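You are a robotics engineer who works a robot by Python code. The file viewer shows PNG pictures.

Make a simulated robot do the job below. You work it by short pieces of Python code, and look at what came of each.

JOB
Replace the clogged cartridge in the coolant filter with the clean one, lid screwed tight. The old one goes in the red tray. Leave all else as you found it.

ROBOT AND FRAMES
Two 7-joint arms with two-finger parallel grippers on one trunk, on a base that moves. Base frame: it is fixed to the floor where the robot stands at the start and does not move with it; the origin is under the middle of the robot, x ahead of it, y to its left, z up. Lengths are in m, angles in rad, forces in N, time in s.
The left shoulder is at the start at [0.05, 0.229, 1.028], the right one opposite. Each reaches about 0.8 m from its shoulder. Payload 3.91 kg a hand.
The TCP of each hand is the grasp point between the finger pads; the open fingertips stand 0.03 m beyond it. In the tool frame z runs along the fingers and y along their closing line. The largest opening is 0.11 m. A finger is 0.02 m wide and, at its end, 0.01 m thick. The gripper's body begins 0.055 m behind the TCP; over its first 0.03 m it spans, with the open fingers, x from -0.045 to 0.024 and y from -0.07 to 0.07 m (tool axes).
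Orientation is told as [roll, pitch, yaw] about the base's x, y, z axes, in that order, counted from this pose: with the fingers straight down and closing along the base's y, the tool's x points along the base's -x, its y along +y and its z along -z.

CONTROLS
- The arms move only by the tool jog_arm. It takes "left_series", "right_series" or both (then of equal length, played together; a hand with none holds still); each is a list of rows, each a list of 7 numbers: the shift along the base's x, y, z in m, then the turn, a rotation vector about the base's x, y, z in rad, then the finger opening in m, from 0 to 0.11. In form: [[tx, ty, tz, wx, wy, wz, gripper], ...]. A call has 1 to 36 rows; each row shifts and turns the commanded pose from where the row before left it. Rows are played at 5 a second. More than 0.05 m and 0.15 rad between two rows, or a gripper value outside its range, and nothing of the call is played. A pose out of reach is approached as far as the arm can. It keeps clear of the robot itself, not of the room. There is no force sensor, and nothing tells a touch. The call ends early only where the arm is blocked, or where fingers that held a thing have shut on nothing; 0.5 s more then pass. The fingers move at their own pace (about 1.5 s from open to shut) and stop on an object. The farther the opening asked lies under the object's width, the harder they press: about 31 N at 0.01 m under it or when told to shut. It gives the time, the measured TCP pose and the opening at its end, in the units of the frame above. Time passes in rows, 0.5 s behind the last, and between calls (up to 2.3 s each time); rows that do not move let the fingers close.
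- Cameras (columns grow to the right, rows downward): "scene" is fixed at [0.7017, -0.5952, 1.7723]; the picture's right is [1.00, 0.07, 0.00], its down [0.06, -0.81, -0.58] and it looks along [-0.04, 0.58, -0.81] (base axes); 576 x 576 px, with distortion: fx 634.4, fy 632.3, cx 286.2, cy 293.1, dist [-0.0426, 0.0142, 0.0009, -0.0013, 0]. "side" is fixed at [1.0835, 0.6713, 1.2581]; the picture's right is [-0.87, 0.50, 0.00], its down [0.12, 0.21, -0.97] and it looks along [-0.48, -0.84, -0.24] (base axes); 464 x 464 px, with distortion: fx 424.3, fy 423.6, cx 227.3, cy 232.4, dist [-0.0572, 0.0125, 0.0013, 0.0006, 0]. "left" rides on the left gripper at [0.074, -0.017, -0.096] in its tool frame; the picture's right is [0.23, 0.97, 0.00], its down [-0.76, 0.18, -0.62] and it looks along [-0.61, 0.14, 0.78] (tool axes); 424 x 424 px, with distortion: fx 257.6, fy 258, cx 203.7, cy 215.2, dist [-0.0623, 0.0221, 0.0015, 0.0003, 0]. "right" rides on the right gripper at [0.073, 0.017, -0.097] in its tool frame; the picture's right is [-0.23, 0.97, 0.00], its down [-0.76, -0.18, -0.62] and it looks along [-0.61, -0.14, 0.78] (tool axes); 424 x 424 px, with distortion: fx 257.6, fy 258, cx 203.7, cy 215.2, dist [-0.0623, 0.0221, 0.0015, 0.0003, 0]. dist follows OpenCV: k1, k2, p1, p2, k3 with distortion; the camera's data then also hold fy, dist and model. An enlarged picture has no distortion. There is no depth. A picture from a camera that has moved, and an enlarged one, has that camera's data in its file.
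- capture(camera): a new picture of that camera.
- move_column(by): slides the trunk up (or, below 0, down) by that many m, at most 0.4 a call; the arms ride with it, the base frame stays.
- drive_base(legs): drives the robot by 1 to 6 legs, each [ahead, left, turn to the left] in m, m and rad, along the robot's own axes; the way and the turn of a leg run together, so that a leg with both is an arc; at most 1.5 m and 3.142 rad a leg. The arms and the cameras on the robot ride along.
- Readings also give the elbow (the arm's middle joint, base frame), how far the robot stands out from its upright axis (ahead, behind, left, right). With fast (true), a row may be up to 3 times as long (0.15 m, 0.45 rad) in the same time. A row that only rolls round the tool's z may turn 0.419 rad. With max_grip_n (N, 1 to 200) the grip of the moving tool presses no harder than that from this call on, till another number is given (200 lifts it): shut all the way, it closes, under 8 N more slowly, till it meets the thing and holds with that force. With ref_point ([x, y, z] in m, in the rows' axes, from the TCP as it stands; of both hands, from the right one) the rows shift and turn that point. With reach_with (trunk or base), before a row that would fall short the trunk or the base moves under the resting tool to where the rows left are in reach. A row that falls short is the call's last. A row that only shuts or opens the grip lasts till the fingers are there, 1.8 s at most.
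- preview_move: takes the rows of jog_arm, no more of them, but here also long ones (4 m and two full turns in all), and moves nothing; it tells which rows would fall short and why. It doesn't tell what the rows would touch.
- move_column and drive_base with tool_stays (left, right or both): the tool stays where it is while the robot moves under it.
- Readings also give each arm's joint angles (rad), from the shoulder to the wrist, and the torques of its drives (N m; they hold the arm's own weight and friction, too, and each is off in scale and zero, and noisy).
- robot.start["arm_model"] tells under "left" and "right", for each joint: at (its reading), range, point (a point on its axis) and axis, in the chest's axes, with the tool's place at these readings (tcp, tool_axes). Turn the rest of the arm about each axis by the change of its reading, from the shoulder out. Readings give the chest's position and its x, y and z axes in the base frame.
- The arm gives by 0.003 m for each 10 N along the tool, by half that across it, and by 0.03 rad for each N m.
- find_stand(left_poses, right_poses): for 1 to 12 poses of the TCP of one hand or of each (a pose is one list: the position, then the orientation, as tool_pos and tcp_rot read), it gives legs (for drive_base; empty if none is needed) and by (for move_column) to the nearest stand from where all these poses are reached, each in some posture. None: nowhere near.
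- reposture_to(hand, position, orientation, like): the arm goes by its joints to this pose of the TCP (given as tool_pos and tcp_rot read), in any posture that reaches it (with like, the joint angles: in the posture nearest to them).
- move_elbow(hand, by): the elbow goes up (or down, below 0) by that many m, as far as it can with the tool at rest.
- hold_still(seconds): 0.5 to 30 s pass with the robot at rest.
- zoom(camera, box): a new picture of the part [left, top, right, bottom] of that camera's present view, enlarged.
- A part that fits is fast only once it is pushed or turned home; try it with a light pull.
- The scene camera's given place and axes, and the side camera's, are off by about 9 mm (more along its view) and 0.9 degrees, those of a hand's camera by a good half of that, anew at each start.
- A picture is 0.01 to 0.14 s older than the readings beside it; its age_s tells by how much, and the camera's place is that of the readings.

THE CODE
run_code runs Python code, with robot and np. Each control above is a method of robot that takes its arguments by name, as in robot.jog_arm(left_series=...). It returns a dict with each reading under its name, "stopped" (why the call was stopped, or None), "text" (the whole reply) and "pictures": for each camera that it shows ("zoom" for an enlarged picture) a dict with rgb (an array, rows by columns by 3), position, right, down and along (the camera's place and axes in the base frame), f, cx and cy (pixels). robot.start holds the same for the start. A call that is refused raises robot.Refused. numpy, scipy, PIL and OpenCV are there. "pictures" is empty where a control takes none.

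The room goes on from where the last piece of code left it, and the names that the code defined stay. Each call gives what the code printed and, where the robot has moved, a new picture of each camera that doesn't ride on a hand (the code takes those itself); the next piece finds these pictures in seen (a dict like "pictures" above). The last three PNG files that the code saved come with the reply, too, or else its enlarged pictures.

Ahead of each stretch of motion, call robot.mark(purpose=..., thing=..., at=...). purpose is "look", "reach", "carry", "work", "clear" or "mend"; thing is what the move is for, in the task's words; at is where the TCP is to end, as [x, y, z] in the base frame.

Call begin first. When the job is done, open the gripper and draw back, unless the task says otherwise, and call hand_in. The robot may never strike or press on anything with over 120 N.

Request:
begin()

```text
The code runs in /workdir/runs/start0.
t: 0.0
left_tool_pos: [0.5074, 0.2313, 1.1769]
left_tcp_rot: [-0.002, 0.0, -0.001]
left_width: 0.11
left_joint angles: [2.354, 0.412, -1.929, 0.881, -1.002, 2.011, -2.674]
left_joint torques: [13.6, -1.63, 4.17, -2.02, 0.12, 0.08, -0.03]
left_elbow: [0.2632, 0.3355, 1.2284]
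right_tool_pos: [0.401, -0.1142, 1.1666]
right_tcp_rot: [0.002, -0.001, -0.001]
right_width: 0.1098
right_joint angles: [2.288, 0.449, -1.517, 1.391, -0.951, 2.011, -2.035]
right_joint torques: [10.38, 1.16, 3.61, -2.21, 0.01, 0.16, 0.01]
right_elbow: [0.2667, -0.3432, 1.2181]
trunk travel left (down, up): [-0.248, 0.255]
robot x, y, heading: [-0.0013, -0.0022, 0.001]
stands out: [0.553, 0.295, 0.405, 0.409]
chest position: [-0.0006, 0.0003, 1.0282]
chest axes: [[1.0, 0.0, 0.0], [0.0, 1.0, 0.0], [0.0, 0.0, 1.0]]
at 0 s; pictures: scene, side
```

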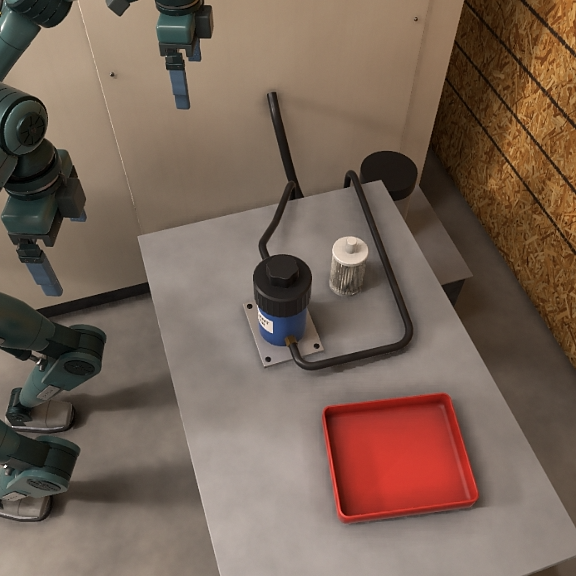

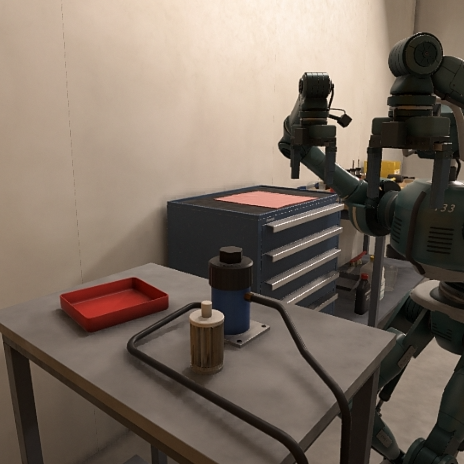

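```python
from PIL import Image
import cv2
print(robot.start.keys())
print(robot.start['arm_model'])
for k,v in robot.start['pictures'].items():
    print(k,{a:b for a,b in v.items() if a!='rgb'})
z1=robot.zoom(camera='scene',box=[230,220,390,380])
z2=robot.zoom(camera='side',box=[165,235,305,375])
for z in (z1,z2):
    print({a:b for a,b in z['pictures']['zoom'].items() if a!='rgb'}, z['pictures']['zoom']['rgb'].shape)
```

```text
dict_keys(['stopped', 'text', 't', 'left_tool_pos', 'left_tcp_rot', 'left_width', 'left_joint angles', 'left_joint torques', 'left_elbow', 'right_tool_pos', 'right_tcp_rot', 'right_width', 'right_joint angles', 'right_joint torques', 'right_elbow', 'trunk travel left (down, up)', 'robot x, y, heading', 'stands out', 'chest position', 'chest axes', 'pictures', 'arm_model'])
{'left': {'at': [2.35497, 0.41277, -1.92841, 0.88104, -1.00095, 2.00992, -2.67472], 'range': [[-1.15192, 2.96706], [-0.40143, 2.56563], [-2.56563, 2.56563], [0.03491, 2.51327], [-2.86234, 2.86234], [-2.00713, 2.00713], [-3.00197, 3.00197]], 'point': [[0.05, 0.1646, 0.0], [0.05, 0.229, 0.0], [0.1103, 0.2663, 0.0602], [0.2613, 0.3362, 0.2009], [0.3424, 0.3142, 0.2515], [0.5073, 0.2312, 0.3382], [0.5073, 0.2312, 0.2832]], 'axis': [[0.0, -1.0, 0.0], [-0.7063, 0.0, 0.7079], [-0.6485, -0.4011, -0.647], [0.5622, 0.3207, -0.7623], [-0.8085, 0.4068, -0.4252], [0.4496, 0.8932, -0.0004], [0.0002, 0.0003, 1.0]], 'slides': [False, False, False, False, False, False, False], 'tcp': [0.5073, 0.2312, 0.1482], 'tool_axes': [[-1.0, -0.0006, 0.0002], [-0.0006, 1.0, -0.0003], [-0.0002, -0.0003, -1.0]]}, 'right': {'at': [2.2883, 0.44855, -1.51617, 1.39173, -0.95173, 2.00992, -2.0354], 'range': [[-1.15192, 2.96706], [-0.40143, 2.56563], [-2.56563, 2.56563], [0.03491, 2.51327], [-2.86234, 2.86234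], [-2.00713, 2.00713], [-3.00197, 3.00197]], 'point': [[0.05, -0.1646, 0.0], [0.05, -0.229, 0.0], [0.1131, -0.2693, 0.0551], [0.2663, -0.3454, 0.1902], [0.3176, -0.2796, 0.2416], [0.4006, -0.1147, 0.3285], [0.4006, -0.1147, 0.2735]], 'axis': [[0.0, -1.0, 0.0], [0.6575, 0.0, -0.7534], [0.6789, -0.4336, 0.5925], [-0.6744, -0.0492, 0.7367], [0.4066, 0.8082, 0.4261], [-0.8933, 0.4494, 0.0], [0.0004, 0.0009, -1.0]], 'slides': [False, False, False, False, False, False, False], 'tcp': [0.4007, -0.1145, 0.1385], 'tool_axes': [[-1.0, 0.0016, -0.0004], [0.0016, 1.0, 0.0009], [0.0004, 0.0009, -1.0]]}}
scene {'position': array([ 0.7017, -0.5952,  1.7723]), 'right': array([0.9974, 0.0722, 0.    ]), 'down': array([ 0.0588, -0.8117, -0.5812]), 'along': array([-0.042 ,  0.5796, -0.8138]), 'f': 634.4, 'cx': 286.2, 'cy': 293.1, 'fy': 632.3, 'dist': array([-0.0426,  0.0142,  0.0009, -0.0013,  0.    ]), 'model': 'radial', 'age_s': 0.13}
right {'position': array([ 0.328 , -0.0982,  1.2653]), 'right': array([0.2277, 0.9738, 0.0013]), 'down': array([ 0.7618, -0.179 ,  0.6225]), 'along': array([ 0.6064, -0.1408, -0.7826]), 'f': 257.6, 'cx': 203.7, 'cy': 215.2, 'fy': 258.0, 'dist': array([-0.0623,  0.0221,  0.0015,  0.0003,  0.    ]), 'model': 'radial', 'age_s': 0.126}
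left {'position': array([0.4339, 0.2132, 1.2725]), 'right': array([-2.279e-01,  9.737e-01, -8.000e-04]), 'down': array([0.7619, 0.1789, 0.6225]), 'along': array([ 0.6063,  0.1413, -0.7826]), 'f': 257.6, 'cx': 203.7, 'cy': 215.2, 'fy': 258.0, 'dist': array([-0.0623,  0.0221,  0.0015,  0.0003,  0.    ]), 'model': 'radial', 'age_s': 0.129}
side {'position': array([1.0835, 0.6713, 1.2581]), 'right': array([-0.8672,  0.498 ,  0.    ]), 'down': array([ 0.1182,  0.2058, -0.9714]), 'along': array([-0.4837, -0.8424, -0.2374]), 'f': 424.3, 'cx': 227.3, 'cy': 232.4, 'fy': 423.6, 'dist': array([-0.0572,  0.0125,  0.0013,  0.0006,  0.    ]), 'model': 'radial', 'age_s': 0.136}
{'position': array([ 0.7017, -0.5952,  1.7723]), 'right': array([0.9974, 0.0722, 0.    ]), 'down': array([ 0.0588, -0.8117, -0.5812]), 'along': array([-0.042 ,  0.5796, -0.8138]), 'f': 2271.0, 'cx': 202.2, 'cy': 263.1, 'age_s': 0.13} (576, 576, 3)
{'position': array([1.0835, 0.6713, 1.2581]), 'right': array([-0.8672,  0.498 ,  0.    ]), 'down': array([ 0.1182,  0.2058, -0.9714]), 'along': array([-0.4837, -0.8424, -0.2374]), 'f': 1393.9, 'cx': 206.6, 'cy': -8.6, 'age_s': 0.136} (464, 464, 3)
at 0 s; pictures: 002_zoom.png, 003_zoom.png
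```

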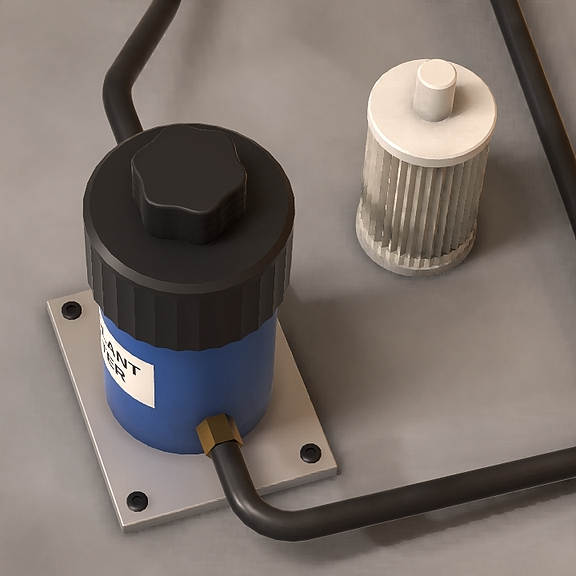

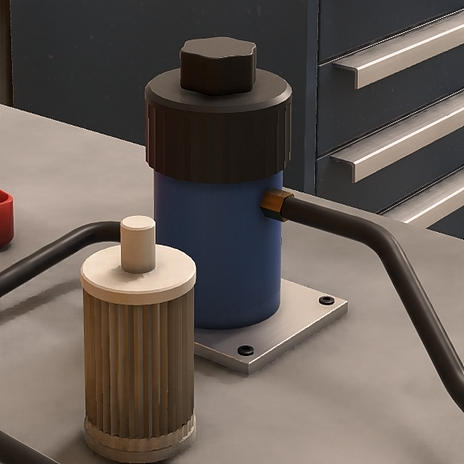

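```python
def ray(c,u,v):
    if 'dist' in c and c.get('dist') is not None:
        K=np.array([[c['f'],0,c['cx']],[0,c.get('fy',c['f']),c['cy']],[0,0,1.]])
        x,y=cv2.undistortPoints(np.array([[[u,v]]],float),K,np.array(c['dist'],float))[0,0]
    else:
        x=(u-c['cx'])/c['f'];y=(v-c['cy'])/c['f']
    d=c['along']+x*c['right']+y*c['down']
    return np.array(c['position']),d/np.linalg.norm(d)
def proj(c,P):
    P=np.atleast_2d(np.array(P,float))-c['position']
    q=np.stack([P@c['right'],P@c['down'],P@c['along']],1)
    K=np.array([[c['f'],0,c['cx']],[0,c.get('fy',c['f']),c['cy']],[0,0,1.]])
    d=np.array(c['dist'],float) if c.get('dist') is not None else np.zeros(5)
    return cv2.projectPoints(q,np.zeros(3),np.zeros(3),K,d)[0][:,0]
def tri(*rs):
    A=np.zeros((3,3));b=np.zeros(3)
    for o,d in rs:
        M=np.eye(3)-np.outer(d,d);A+=M;b+=M@o
    p=np.linalg.solve(A,b)
    return p,[round(float(np.linalg.norm(np.cross(p-o,d))),4) for o,d in rs]
def onz(c,u,v,z):
    o,d=ray(c,u,v);return o+d*(z-o[2])/d[2]
np.set_printoptions(precision=4,suppress=True)
Z1=z1['pictures']['zoom'];Z2=z2['pictures']['zoom']
S=robot.start['pictures']
print('knob top',tri(ray(Z1,189,169),ray(Z2,218.5,46)))
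print('stem top',tri(ray(Z1,436.5,73),ray(Z2,138,221)))
print('cart top',tri(ray(Z1,432.5,109),ray(Z2,138,268)))
print('bolt',tri(ray(Z1,71,308),ray(Z2,327,299)))
print('table corner far left',tri(ray(S['scene'],138.5,236.5),ray(S['side'],396,334)))
Image.fromarray(S['left']['rgb']).resize((848,848),Image.LANCZOS).save('l.png')
Image.fromarray(S['right']['rgb']).resize((848,848),Image.LANCZOS).save('r.png')
```

```text
knob top (array([ 0.6637, -0.0255,  1.0292]), [0.0106, 0.0106])
stem top (array([0.7708, 0.0794, 0.9765]), [0.0122, 0.0122])
cart top (array([0.7712, 0.0797, 0.9505]), [0.0122, 0.0122])
bolt (array([0.6043, 0.0122, 0.8648]), [0.0122, 0.0122])
table corner far left (array([0.3749, 0.1602, 0.8535]), [0.0122, 0.0122])
at 0 s; pictures: l.png, r.png
```

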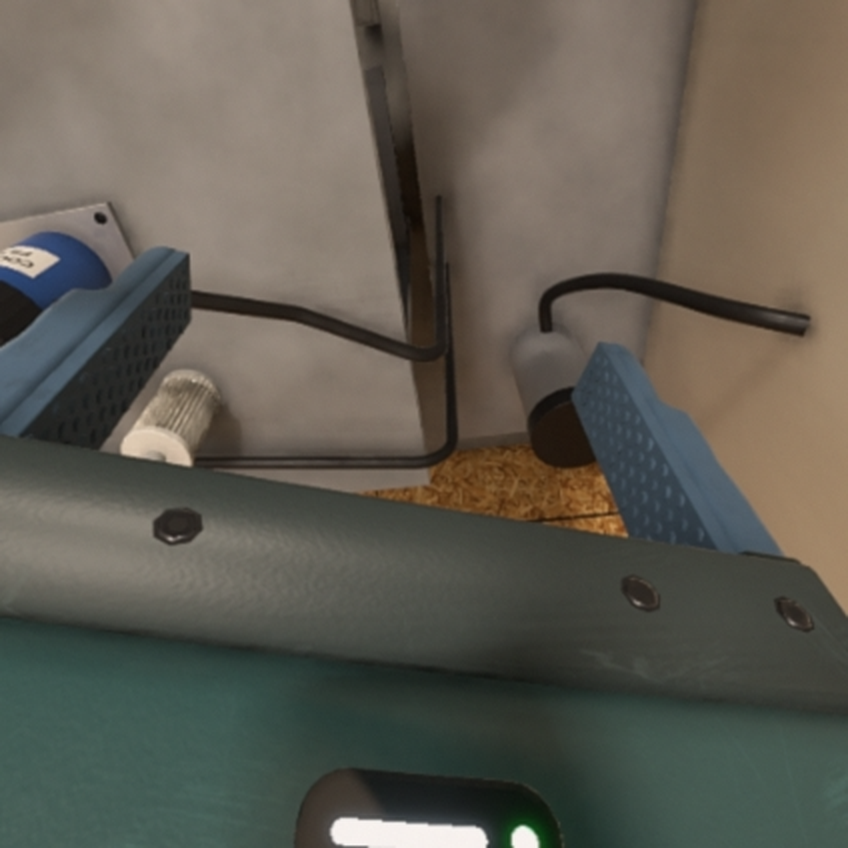

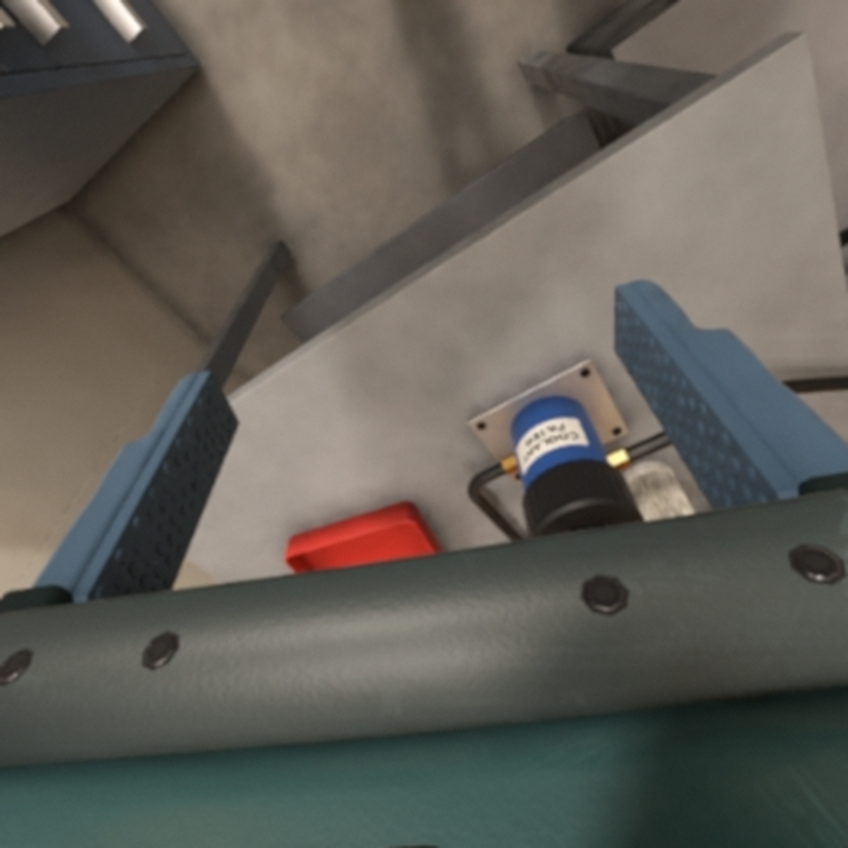

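```python
zl=robot.zoom(camera='left',box=[0,90,150,240])['pictures']['zoom']
zr=robot.zoom(camera='right',box=[225,165,350,290])['pictures']['zoom']
zs=robot.zoom(camera='scene',box=[230,70,480,320])['pictures']['zoom']
for n,z in (('a',zl),('b',zr),('c',zs)):
    Image.fromarray(z['rgb']).resize((z['rgb'].shape[1]*2,)*2,Image.LANCZOS).save(n+'.png')
```

```text
at 0 s; pictures: a.png, b.png, c.png
```

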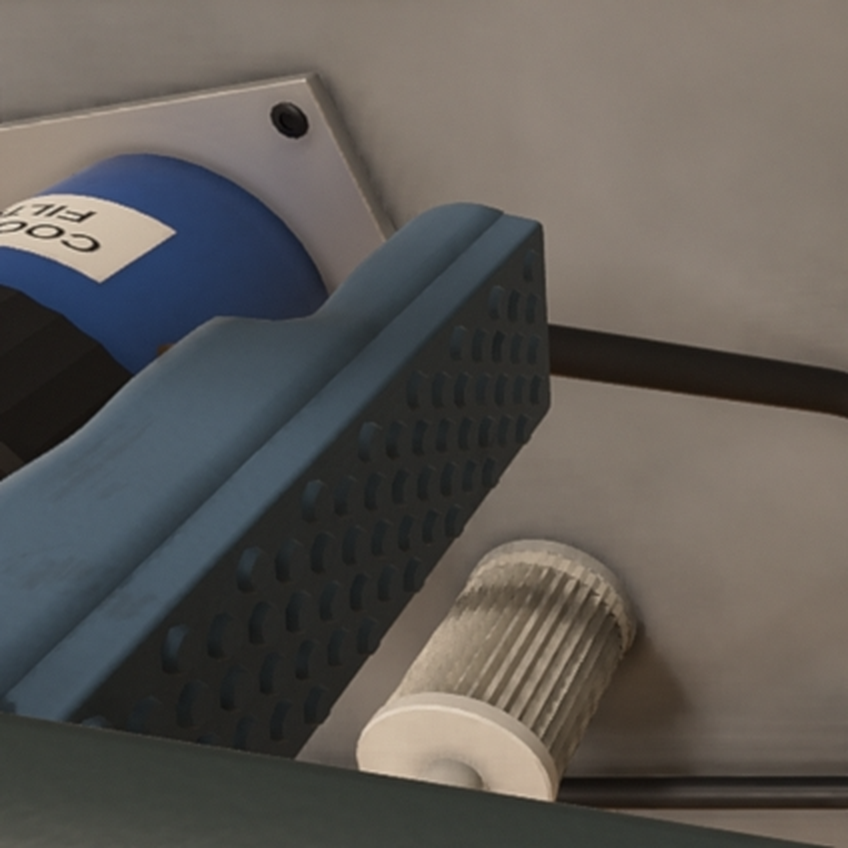

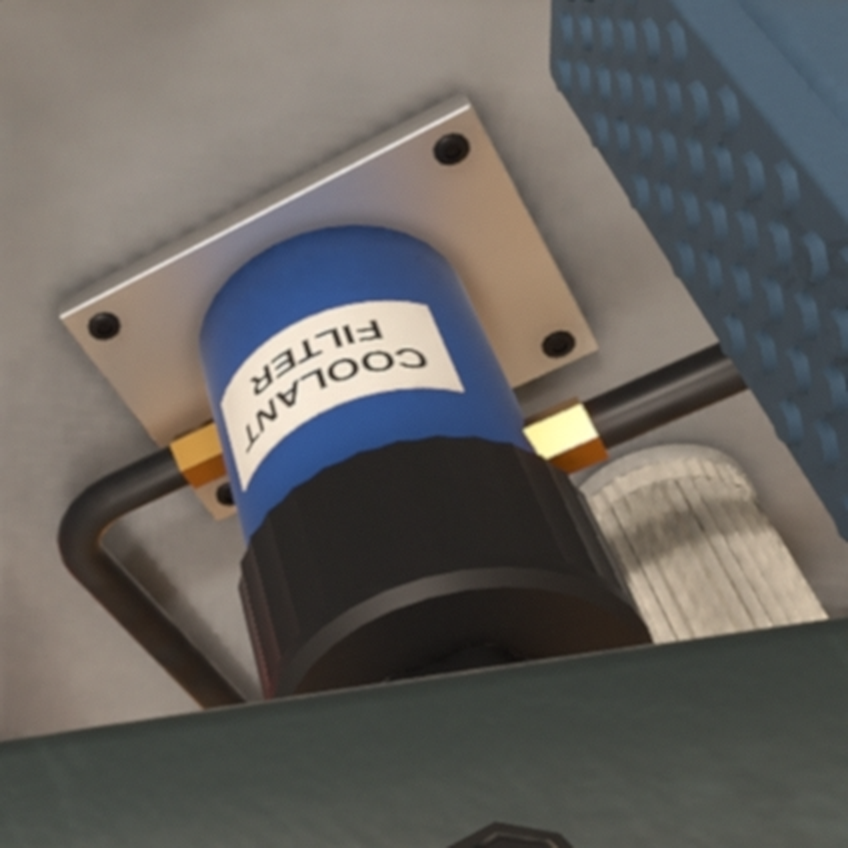

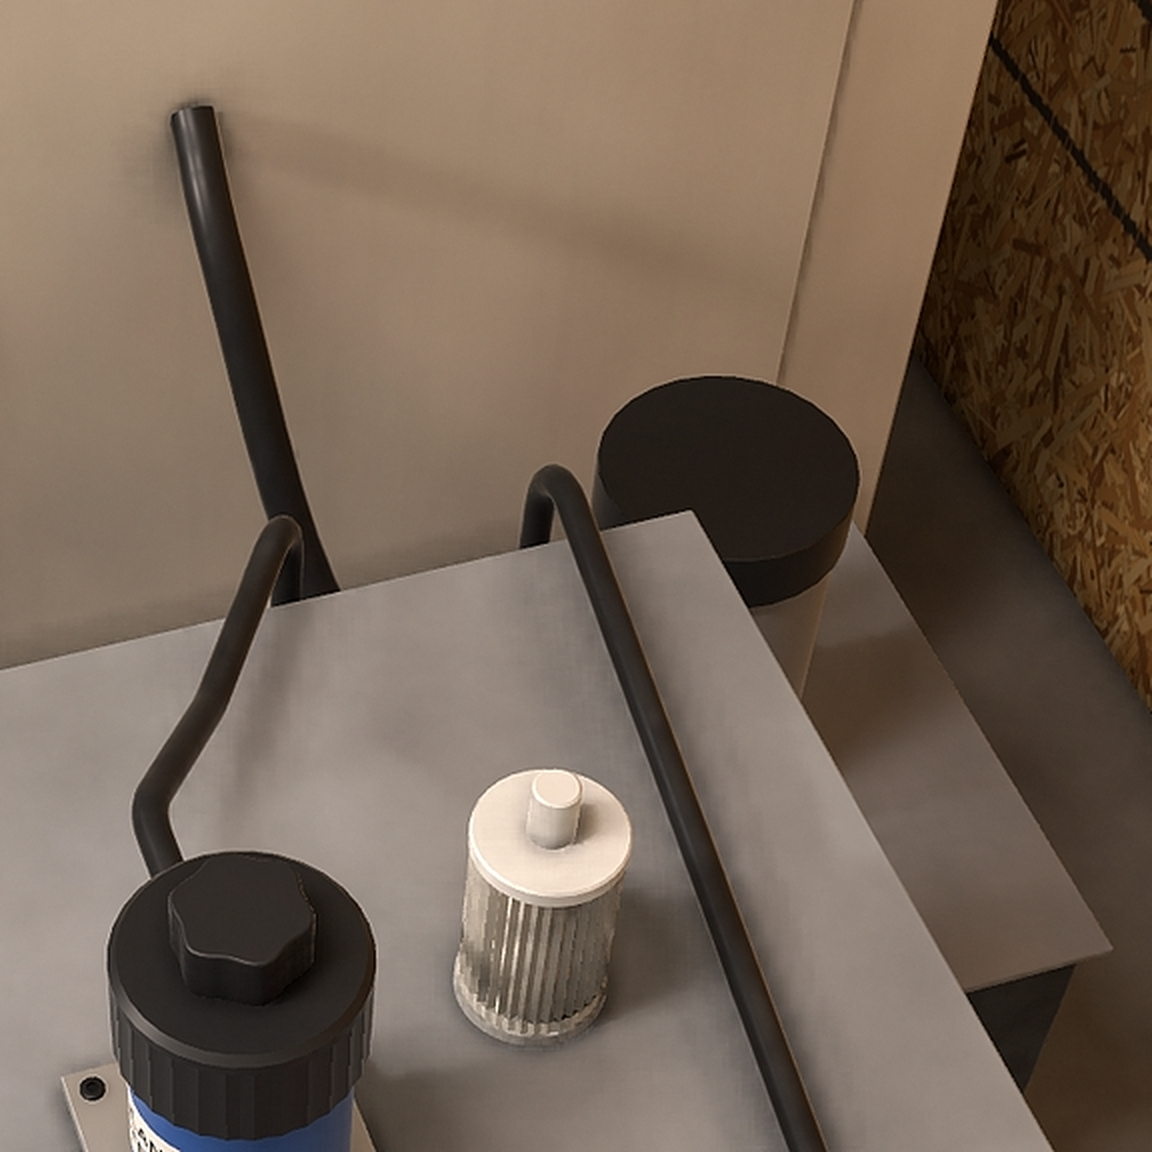

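```python
zsl=robot.zoom(camera='scene',box=[135,20,235,120])['pictures']['zoom']
zsr=robot.zoom(camera='scene',box=[0,195,110,305])['pictures']['zoom']
zdf=robot.zoom(camera='side',box=[274,100,464,290])['pictures']['zoom']
for n,z in (('a',zsl),('b',zsr),('c',zdf)):
    Image.fromarray(z['rgb']).resize((z['rgb'].shape[1]*2,)*2,Image.LANCZOS).save(n+'.png')
```

```text
at 0 s; pictures: a.png, b.png, c.png
```

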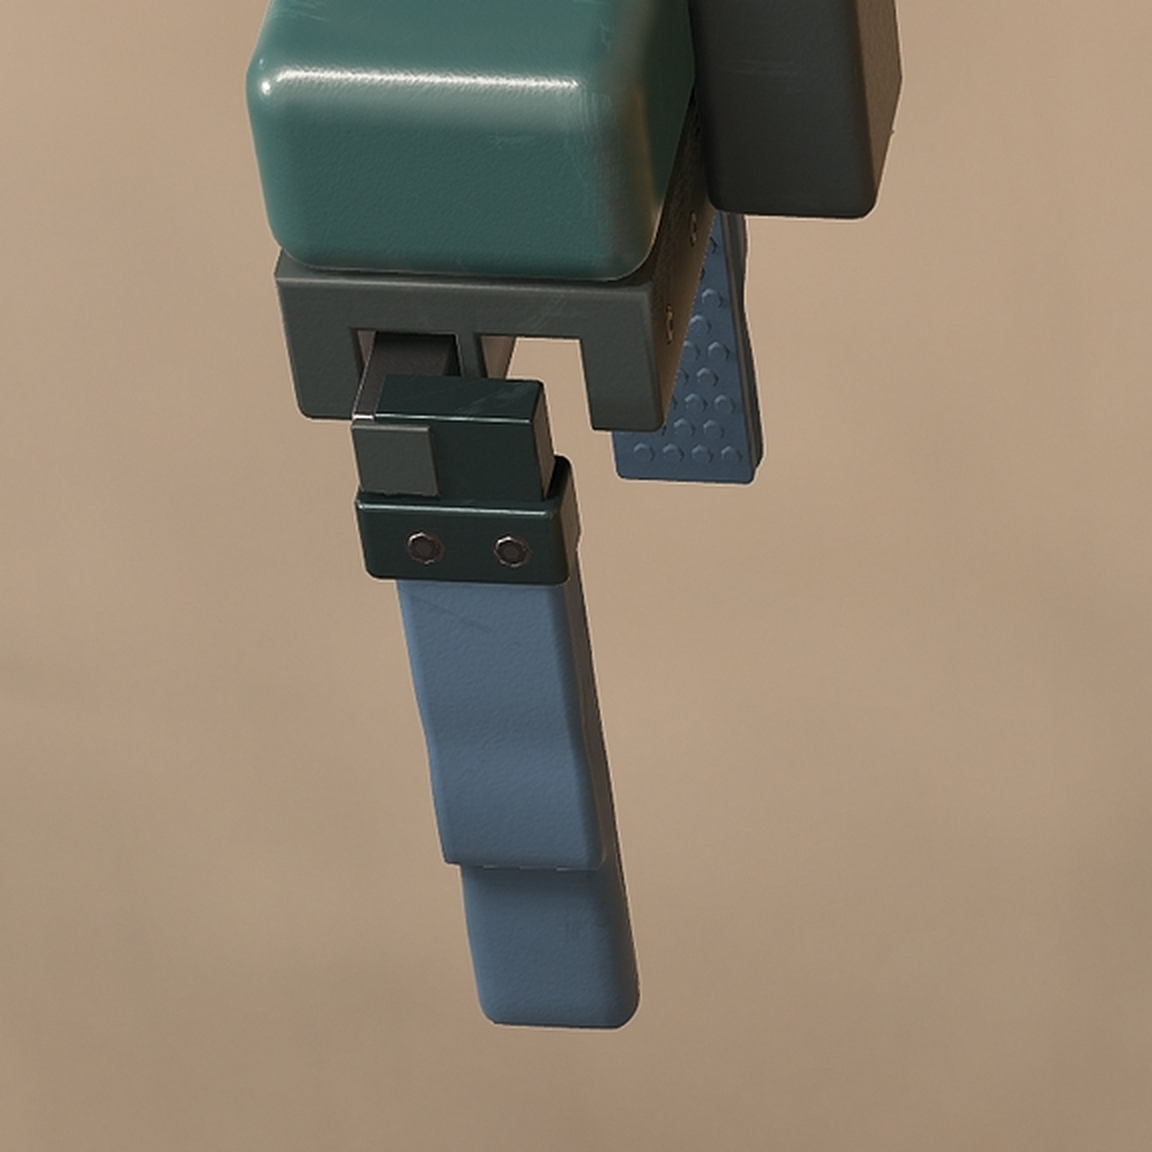

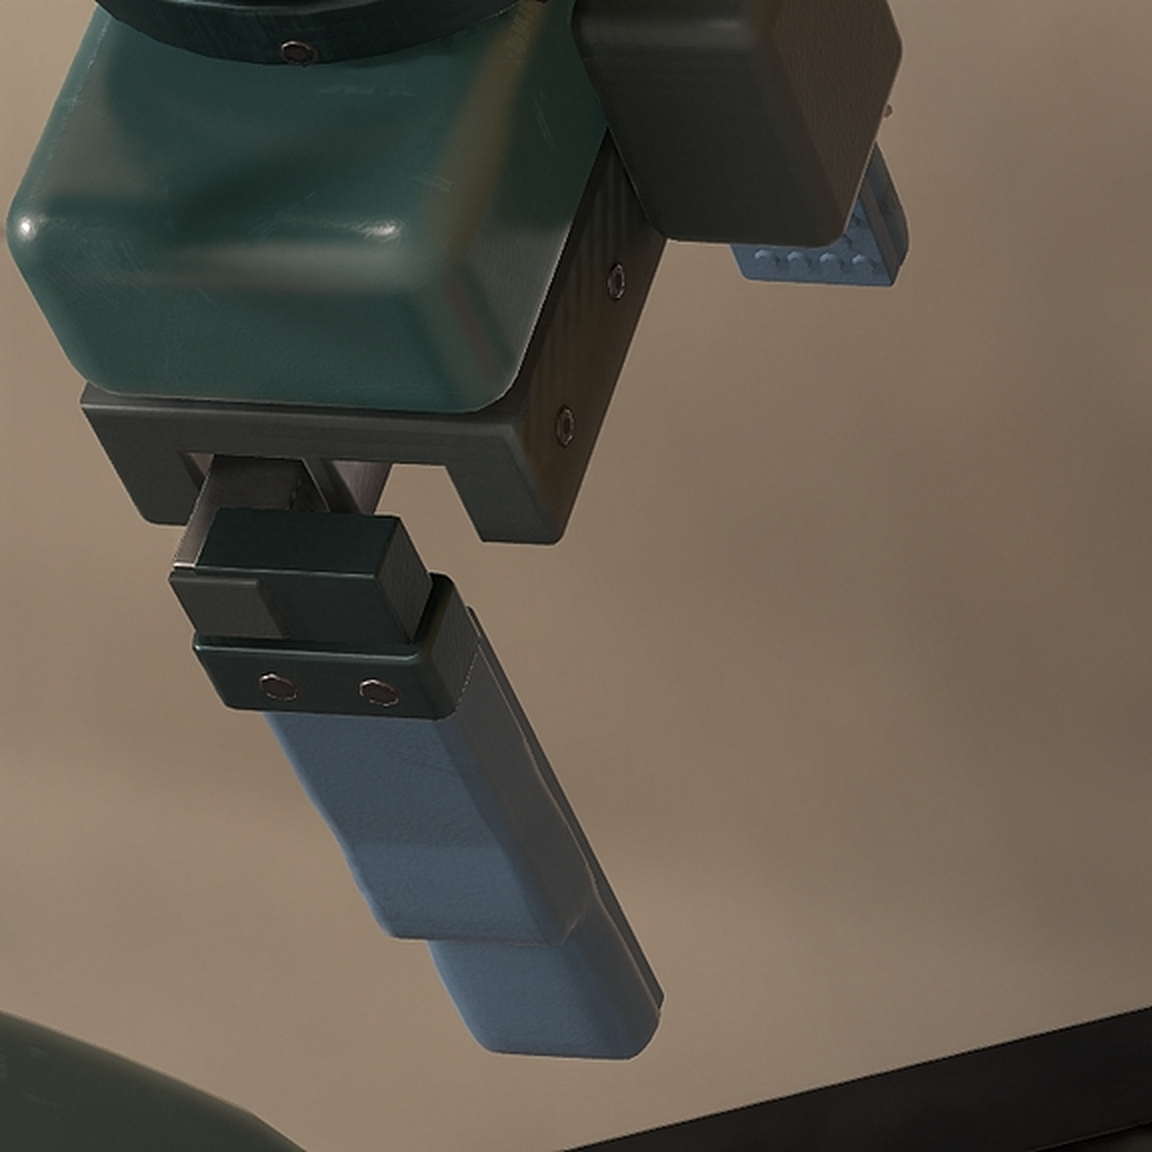

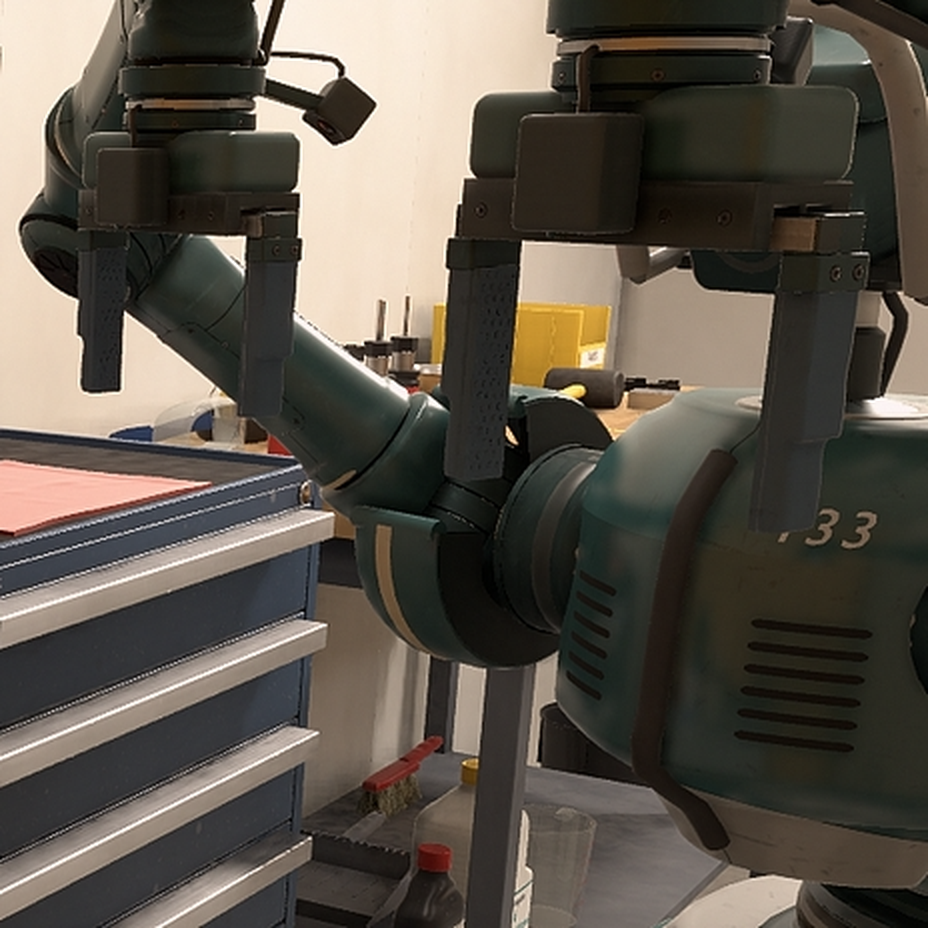

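```python
def sv(z,n,s=2):
    Image.fromarray(z['rgb']).resize((z['rgb'].shape[1]*s,z['rgb'].shape[0]*s),Image.LANCZOS).save(n+'.png')
def Z(cam,box):
    z=robot.zoom(camera=cam,box=[int(b) for b in box])['pictures']['zoom'];z['cam']=cam;return z
for z,c in ((Z1,'scene'),(Z2,'side'),(zl,'left'),(zr,'right'),(zs,'scene'),(zsl,'scene'),(zsr,'scene'),(zdf,'side')): z['cam']=c
for k in S: S[k]['cam']=k
zt1=Z('scene',[310,370,490,550]);zt2=Z('side',[40,220,190,370]);zr2=Z('right',[274,0,424,200])
sv(zt1,'a');sv(zt2,'b');sv(zr2,'c')
```

```text
at 0 s; pictures: a.png, b.png, c.png
```

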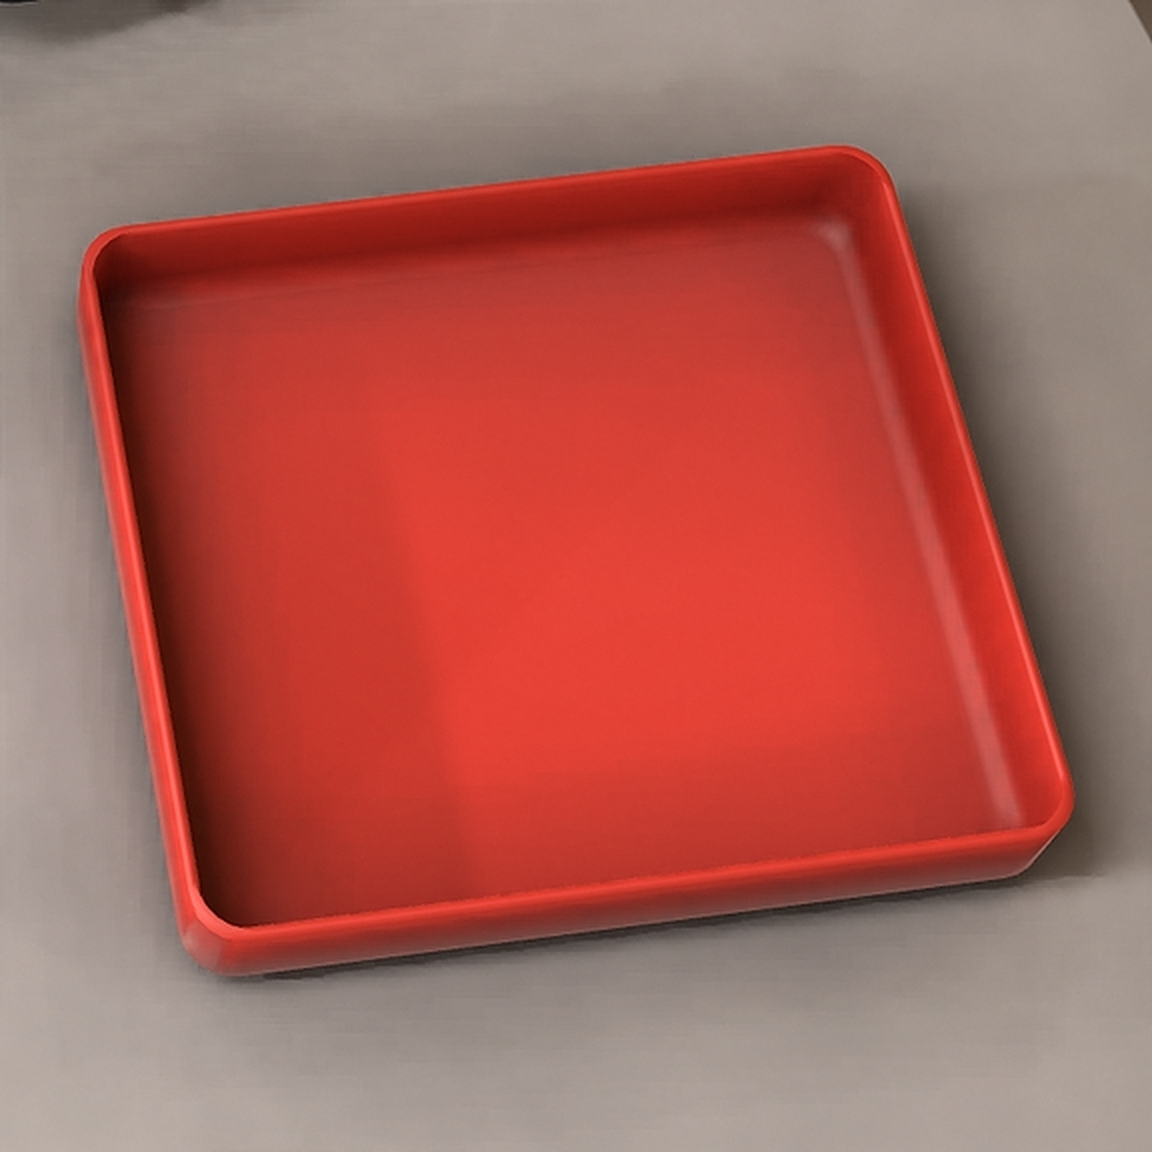

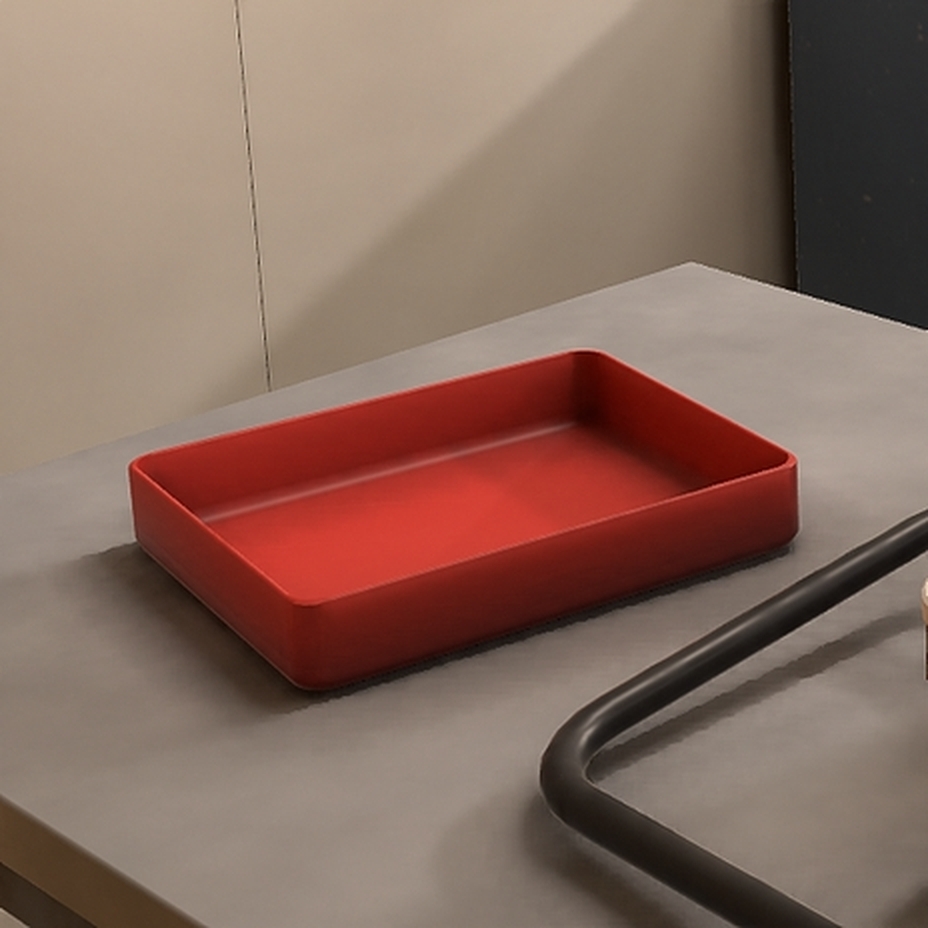

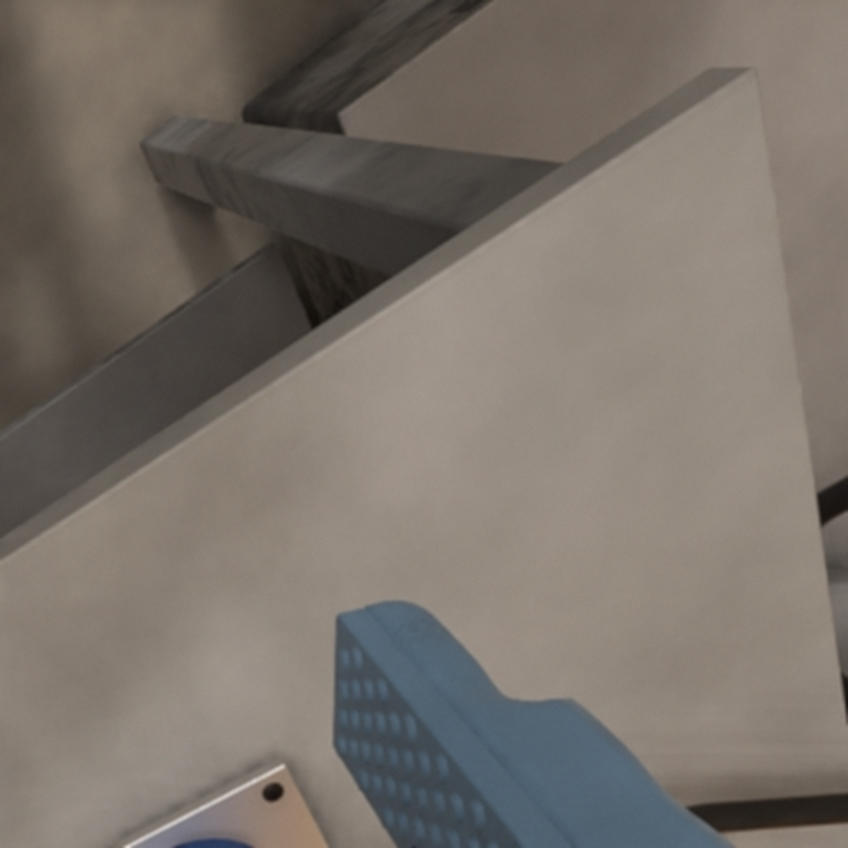

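```python
from scipy.spatial.transform import Rotation as Rot
from scipy.optimize import least_squares
R0=np.diag([-1.,1,-1])
def toolR(rpy): return Rot.from_euler('xyz',rpy).as_matrix()@R0
def toolpt(r,h,p): return np.array(r[h+'_tool_pos'])+toolR(r[h+'_tcp_rot'])@np.array(p)
CAMS=['scene','side','left','right']
OFF={c:np.zeros(6) for c in CAMS}
def cor(c,off=None):
    o=(OFF if off is None else off)[c['cam']]
    M=np.stack([c['right'],c['down'],c['along']],1)
    M2=M@Rot.from_rotvec(o[3:]).as_matrix()
    d=dict(c);d['position']=c['position']+M@o[:3];d['right'],d['down'],d['along']=M2.T
    return d
st=robot.start
obs=[] # (pic,u,v,point name or fixed xyz,sigma px)
def O(p,u,v,n,s=1.5,sc=1): obs.append((p,(u+.5)/sc-.5,(v+.5)/sc-.5,n,s))
O(Z1,47,299,'pA');O(Z1,124,527,'pB');O(Z1,338,469,'pC');O(Z1,71,308,'bA');O(Z1,136.5,499,'bB');O(Z1,310.5,451.5,'bC')
O(Z2,327,298.5,'bA');O(Z2,245.5,348.5,'bD');O(Z2,348,301,'pA');O(Z2,248,364,'pD')
for u,v,n in ((469,105,'pA'),(61,317,'pB'),(597,350,'pD'),(218,519,'pC'),(452,150,'bA'),(104,327,'bB'),(558,345,'bD')): O(zr,u,v,n,sc=2)
O(zl,308,77,'pA',sc=2);O(zl,288,120,'bA',sc=2)
O(Z1,189,169,'knob',2.5);O(Z2,218.5,46,'knob',2)
O(Z1,436.5,73,'stem');O(Z2,138,221,'stem')
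O(Z1,432.5,109,'ctop',2.5);O(Z2,138,268,'ctop',2)
O(S['scene'],138.5,236.5,'tA',1);O(S['side'],396,334,'tA',1);O(zr2,754,68,'tA',sc=2)
O(zs,692,510,'tD',sc=2);O(S['left'],430,484,'tD',1,sc=2)
O(zl,176,232,'lab1',sc=2);O(zl,100,283,'lab2',sc=2);O(zr,427,304,'lab1',sc=2);O(zr,465,392,'lab2',sc=2)
O(zsl,685,481,toolpt(st,'left',[0,.055,.03]),5,2);O(zsr,819,283,toolpt(st,'right',[0,.055,.03]),5,2)
O(zsl,560,1027,toolpt(st,'left',[0,-.063,.029]),8,2);O(zsr,565,1056,toolpt(st,'right',[0,-.063,.029]),8,2)
O(zdf,479.5,478,toolpt(st,'left',[0,-.055,.03]),2,2);O(zdf,104,391,toolpt(st,'right',[0,-.055,.03]),2,2)
O(zdf,781,531,toolpt(st,'left',[0,.06,.03]),3,2);O(zdf,259,416,toolpt(st,'right',[0,.06,.03]),3,2)
O(zl,545.5,316,toolpt(st,'left',[0,-.055,.03]),5,2);O(S['left'],588,370,toolpt(st,'left',[0,.055,.03]),2,2)
O(zr2,336,680,toolpt(st,'right',[0,.055,.03]),4,2);O(S['right'],223,397,toolpt(st,'right',[0,-.055,.03]),2,2)
PT={}
def BA(extra=None,verbose=True):
    names=sorted({o[3] for o in obs if isinstance(o[3],str)})
    x0=[OFF[c] for c in CAMS]
    for n in names:
        x0.append(PT[n] if n in PT else tri(*[ray(cor(o[0]),o[1],o[2]) for o in obs if isinstance(o[3],str) and o[3]==n])[0])
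    def unp(x): return {c:x[6*i:6*i+6] for i,c in enumerate(CAMS)},{n:x[24+3*i:27+3*i] for i,n in enumerate(names)}
    def f(x):
        off,P=unp(x);r=[]
        for p,u,v,n,s in obs:
            r+=list((proj(cor(p,off),P[n] if isinstance(n,str) else n)[0]-[u,v])/s)
        for c in CAMS:
            k=1 if c in('scene','side') else .55
            r+=list(off[c]/(k*np.array([.005,.005,.008,.009,.009,.009])))
        for grp in (['pA','pB','pC','pD'],['bA','bB','bC','bD'],['tA','tD']):
            r+=[(P[g][2]-P[grp[0]][2])/.0005 for g in grp[1:]]
        r+=list((P['stem']-P['ctop'])[:2]/.0005)
        r+=list((P['knob']-(P['bA']+P['bB']+P['bC']+P['bD'])/4)[:2]/.001)
        if extra: r+=extra(off,P)
        return np.array(r)
    s=least_squares(f,np.concatenate(x0),x_scale=.01)
    off,P=unp(s.x);OFF.update(off);PT.update(P)
    sd=np.sqrt(np.diag(np.linalg.inv(s.jac.T@s.jac)))
    if verbose:
        print('cost',s.cost,len(s.fun))
        for c in CAMS: print(c,off[c])
        for i,n in enumerate(names): print(n,P[n],sd[24+3*i:27+3*i])
        print([(i,np.round(s.fun[2*i:2*i+2],1)) for i in range(len(obs)) if np.abs(s.fun[2*i:2*i+2]).max()>1.5])
BA()
```

```text
cost 17.16417764777443 127
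scene [ 0.0051  0.0008 -0.0009 -0.0134  0.0111  0.0045]
side [ 0.0019 -0.0021  0.0009 -0.0028 -0.0007 -0.0022]
left [ 0.0032  0.0073  0.0058 -0.0057 -0.0022 -0.0016]
right [ 0.0002 -0.0016  0.005   0.0009  0.0032  0.0008]
bA [0.6119 0.0062 0.8595] [0.0012 0.0011 0.0016]
bB [ 0.6515 -0.0961  0.8595] [0.0014 0.0012 0.0016]
bC [ 0.73   -0.0657  0.8595] [0.0016 0.0014 0.0016]
bD [0.6901 0.0359 0.8594] [0.0015 0.0014 0.0016]
ctop [0.778  0.0715 0.9455] [0.0015 0.0015 0.0017]
knob [ 0.6709 -0.0302  1.0246] [0.0013 0.0013 0.0015]
lab1 [ 0.6362 -0.0105  0.894 ] [0.0015 0.0012 0.002 ]
lab2 [ 0.6365 -0.0104  0.9301] [0.0014 0.0011 0.0017]
pA [0.5996 0.0119 0.8568] [0.0011 0.0011 0.0016]
pB [ 0.6469 -0.1088  0.8568] [0.0014 0.0012 0.0016]
pC [ 0.7429 -0.0719  0.8566] [0.0016 0.0013 0.0016]
pD [0.6964 0.0484 0.8569] [0.0015 0.0014 0.0016]
stem [0.7779 0.0715 0.9718] [0.0015 0.0015 0.0014]
tA [0.3851 0.1578 0.848 ] [0.0014 0.0017 0.0021]
tD [0.8479 0.3387 0.848 ] [0.0024 0.0026 0.0022]
[]
at 0 s; pictures: none, as the robot has not moved
```

```python
def ortho(c,cen,z,half=.06,n=720):
    c=cor(c);g=np.linspace(-half,half,n);X,Y=np.meshgrid(cen[0]+g,cen[1]-g)
    uv=proj(c,np.stack([X.ravel(),Y.ravel(),np.full(X.size,z)],1)).reshape(n,n,2).astype(np.float32)
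    im=cv2.remap(c['rgb'],uv[...,0],uv[...,1],cv2.INTER_CUBIC)
    return im
def gam(im,g=.55): return (255*(im/255.)**g).astype(np.uint8)
def grid(im,half=.06,step=.01):
    im=im.copy();n=im.shape[0]
    for a in np.arange(-half,half+1e-6,step):
        for b in np.arange(-half,half+1e-6,step):
            cv2.circle(im,(int(round((a+half)/2/half*(n-1))),int(round((b+half)/2/half*(n-1)))),3 if abs(a)+abs(b)<1e-6 else 1,(0,255,0),-1)
    return im
def circ(cen,r,z,n=90):
    t=np.linspace(0,2*np.pi,n);return np.stack([cen[0]+r*np.cos(t),cen[1]+r*np.sin(t),np.full(n,z)],1)
def overlay(c,curves,name,s=2,g=.6):
    im=cv2.resize(gam(c['rgb'],g),None,fx=s,fy=s,interpolation=cv2.INTER_CUBIC)
    for cu in curves:
        for u,v in proj(cor(c),cu): cv2.circle(im,(int(round((u+.5)*s-.5)),int(round((v+.5)*s-.5))),1,(0,255,0),-1)
    Image.fromarray(im).save(name+'.png')
F=PT['knob'][:2].copy();C=PT['stem'][:2].copy()
zk=Z('scene',[235,245,331,341]);zk2=Z('side',[180,240,280,340])
Image.fromarray(grid(gam(ortho(zk,F,1.0246)))).save('a.png')
cur=[circ(F,.045,1.0),circ(F,.045,.955),circ(F,.039,.857),circ(F,.024,1.0246),circ(F,.024,1.0026),circ(C,.028,.9455),circ(C,.028,.849),circ(C,.008,.9718)]
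overlay(zk2,cur,'b');overlay(Z1,cur,'c')
```

```text
at 0 s; pictures: a.png, b.png, c.png
```

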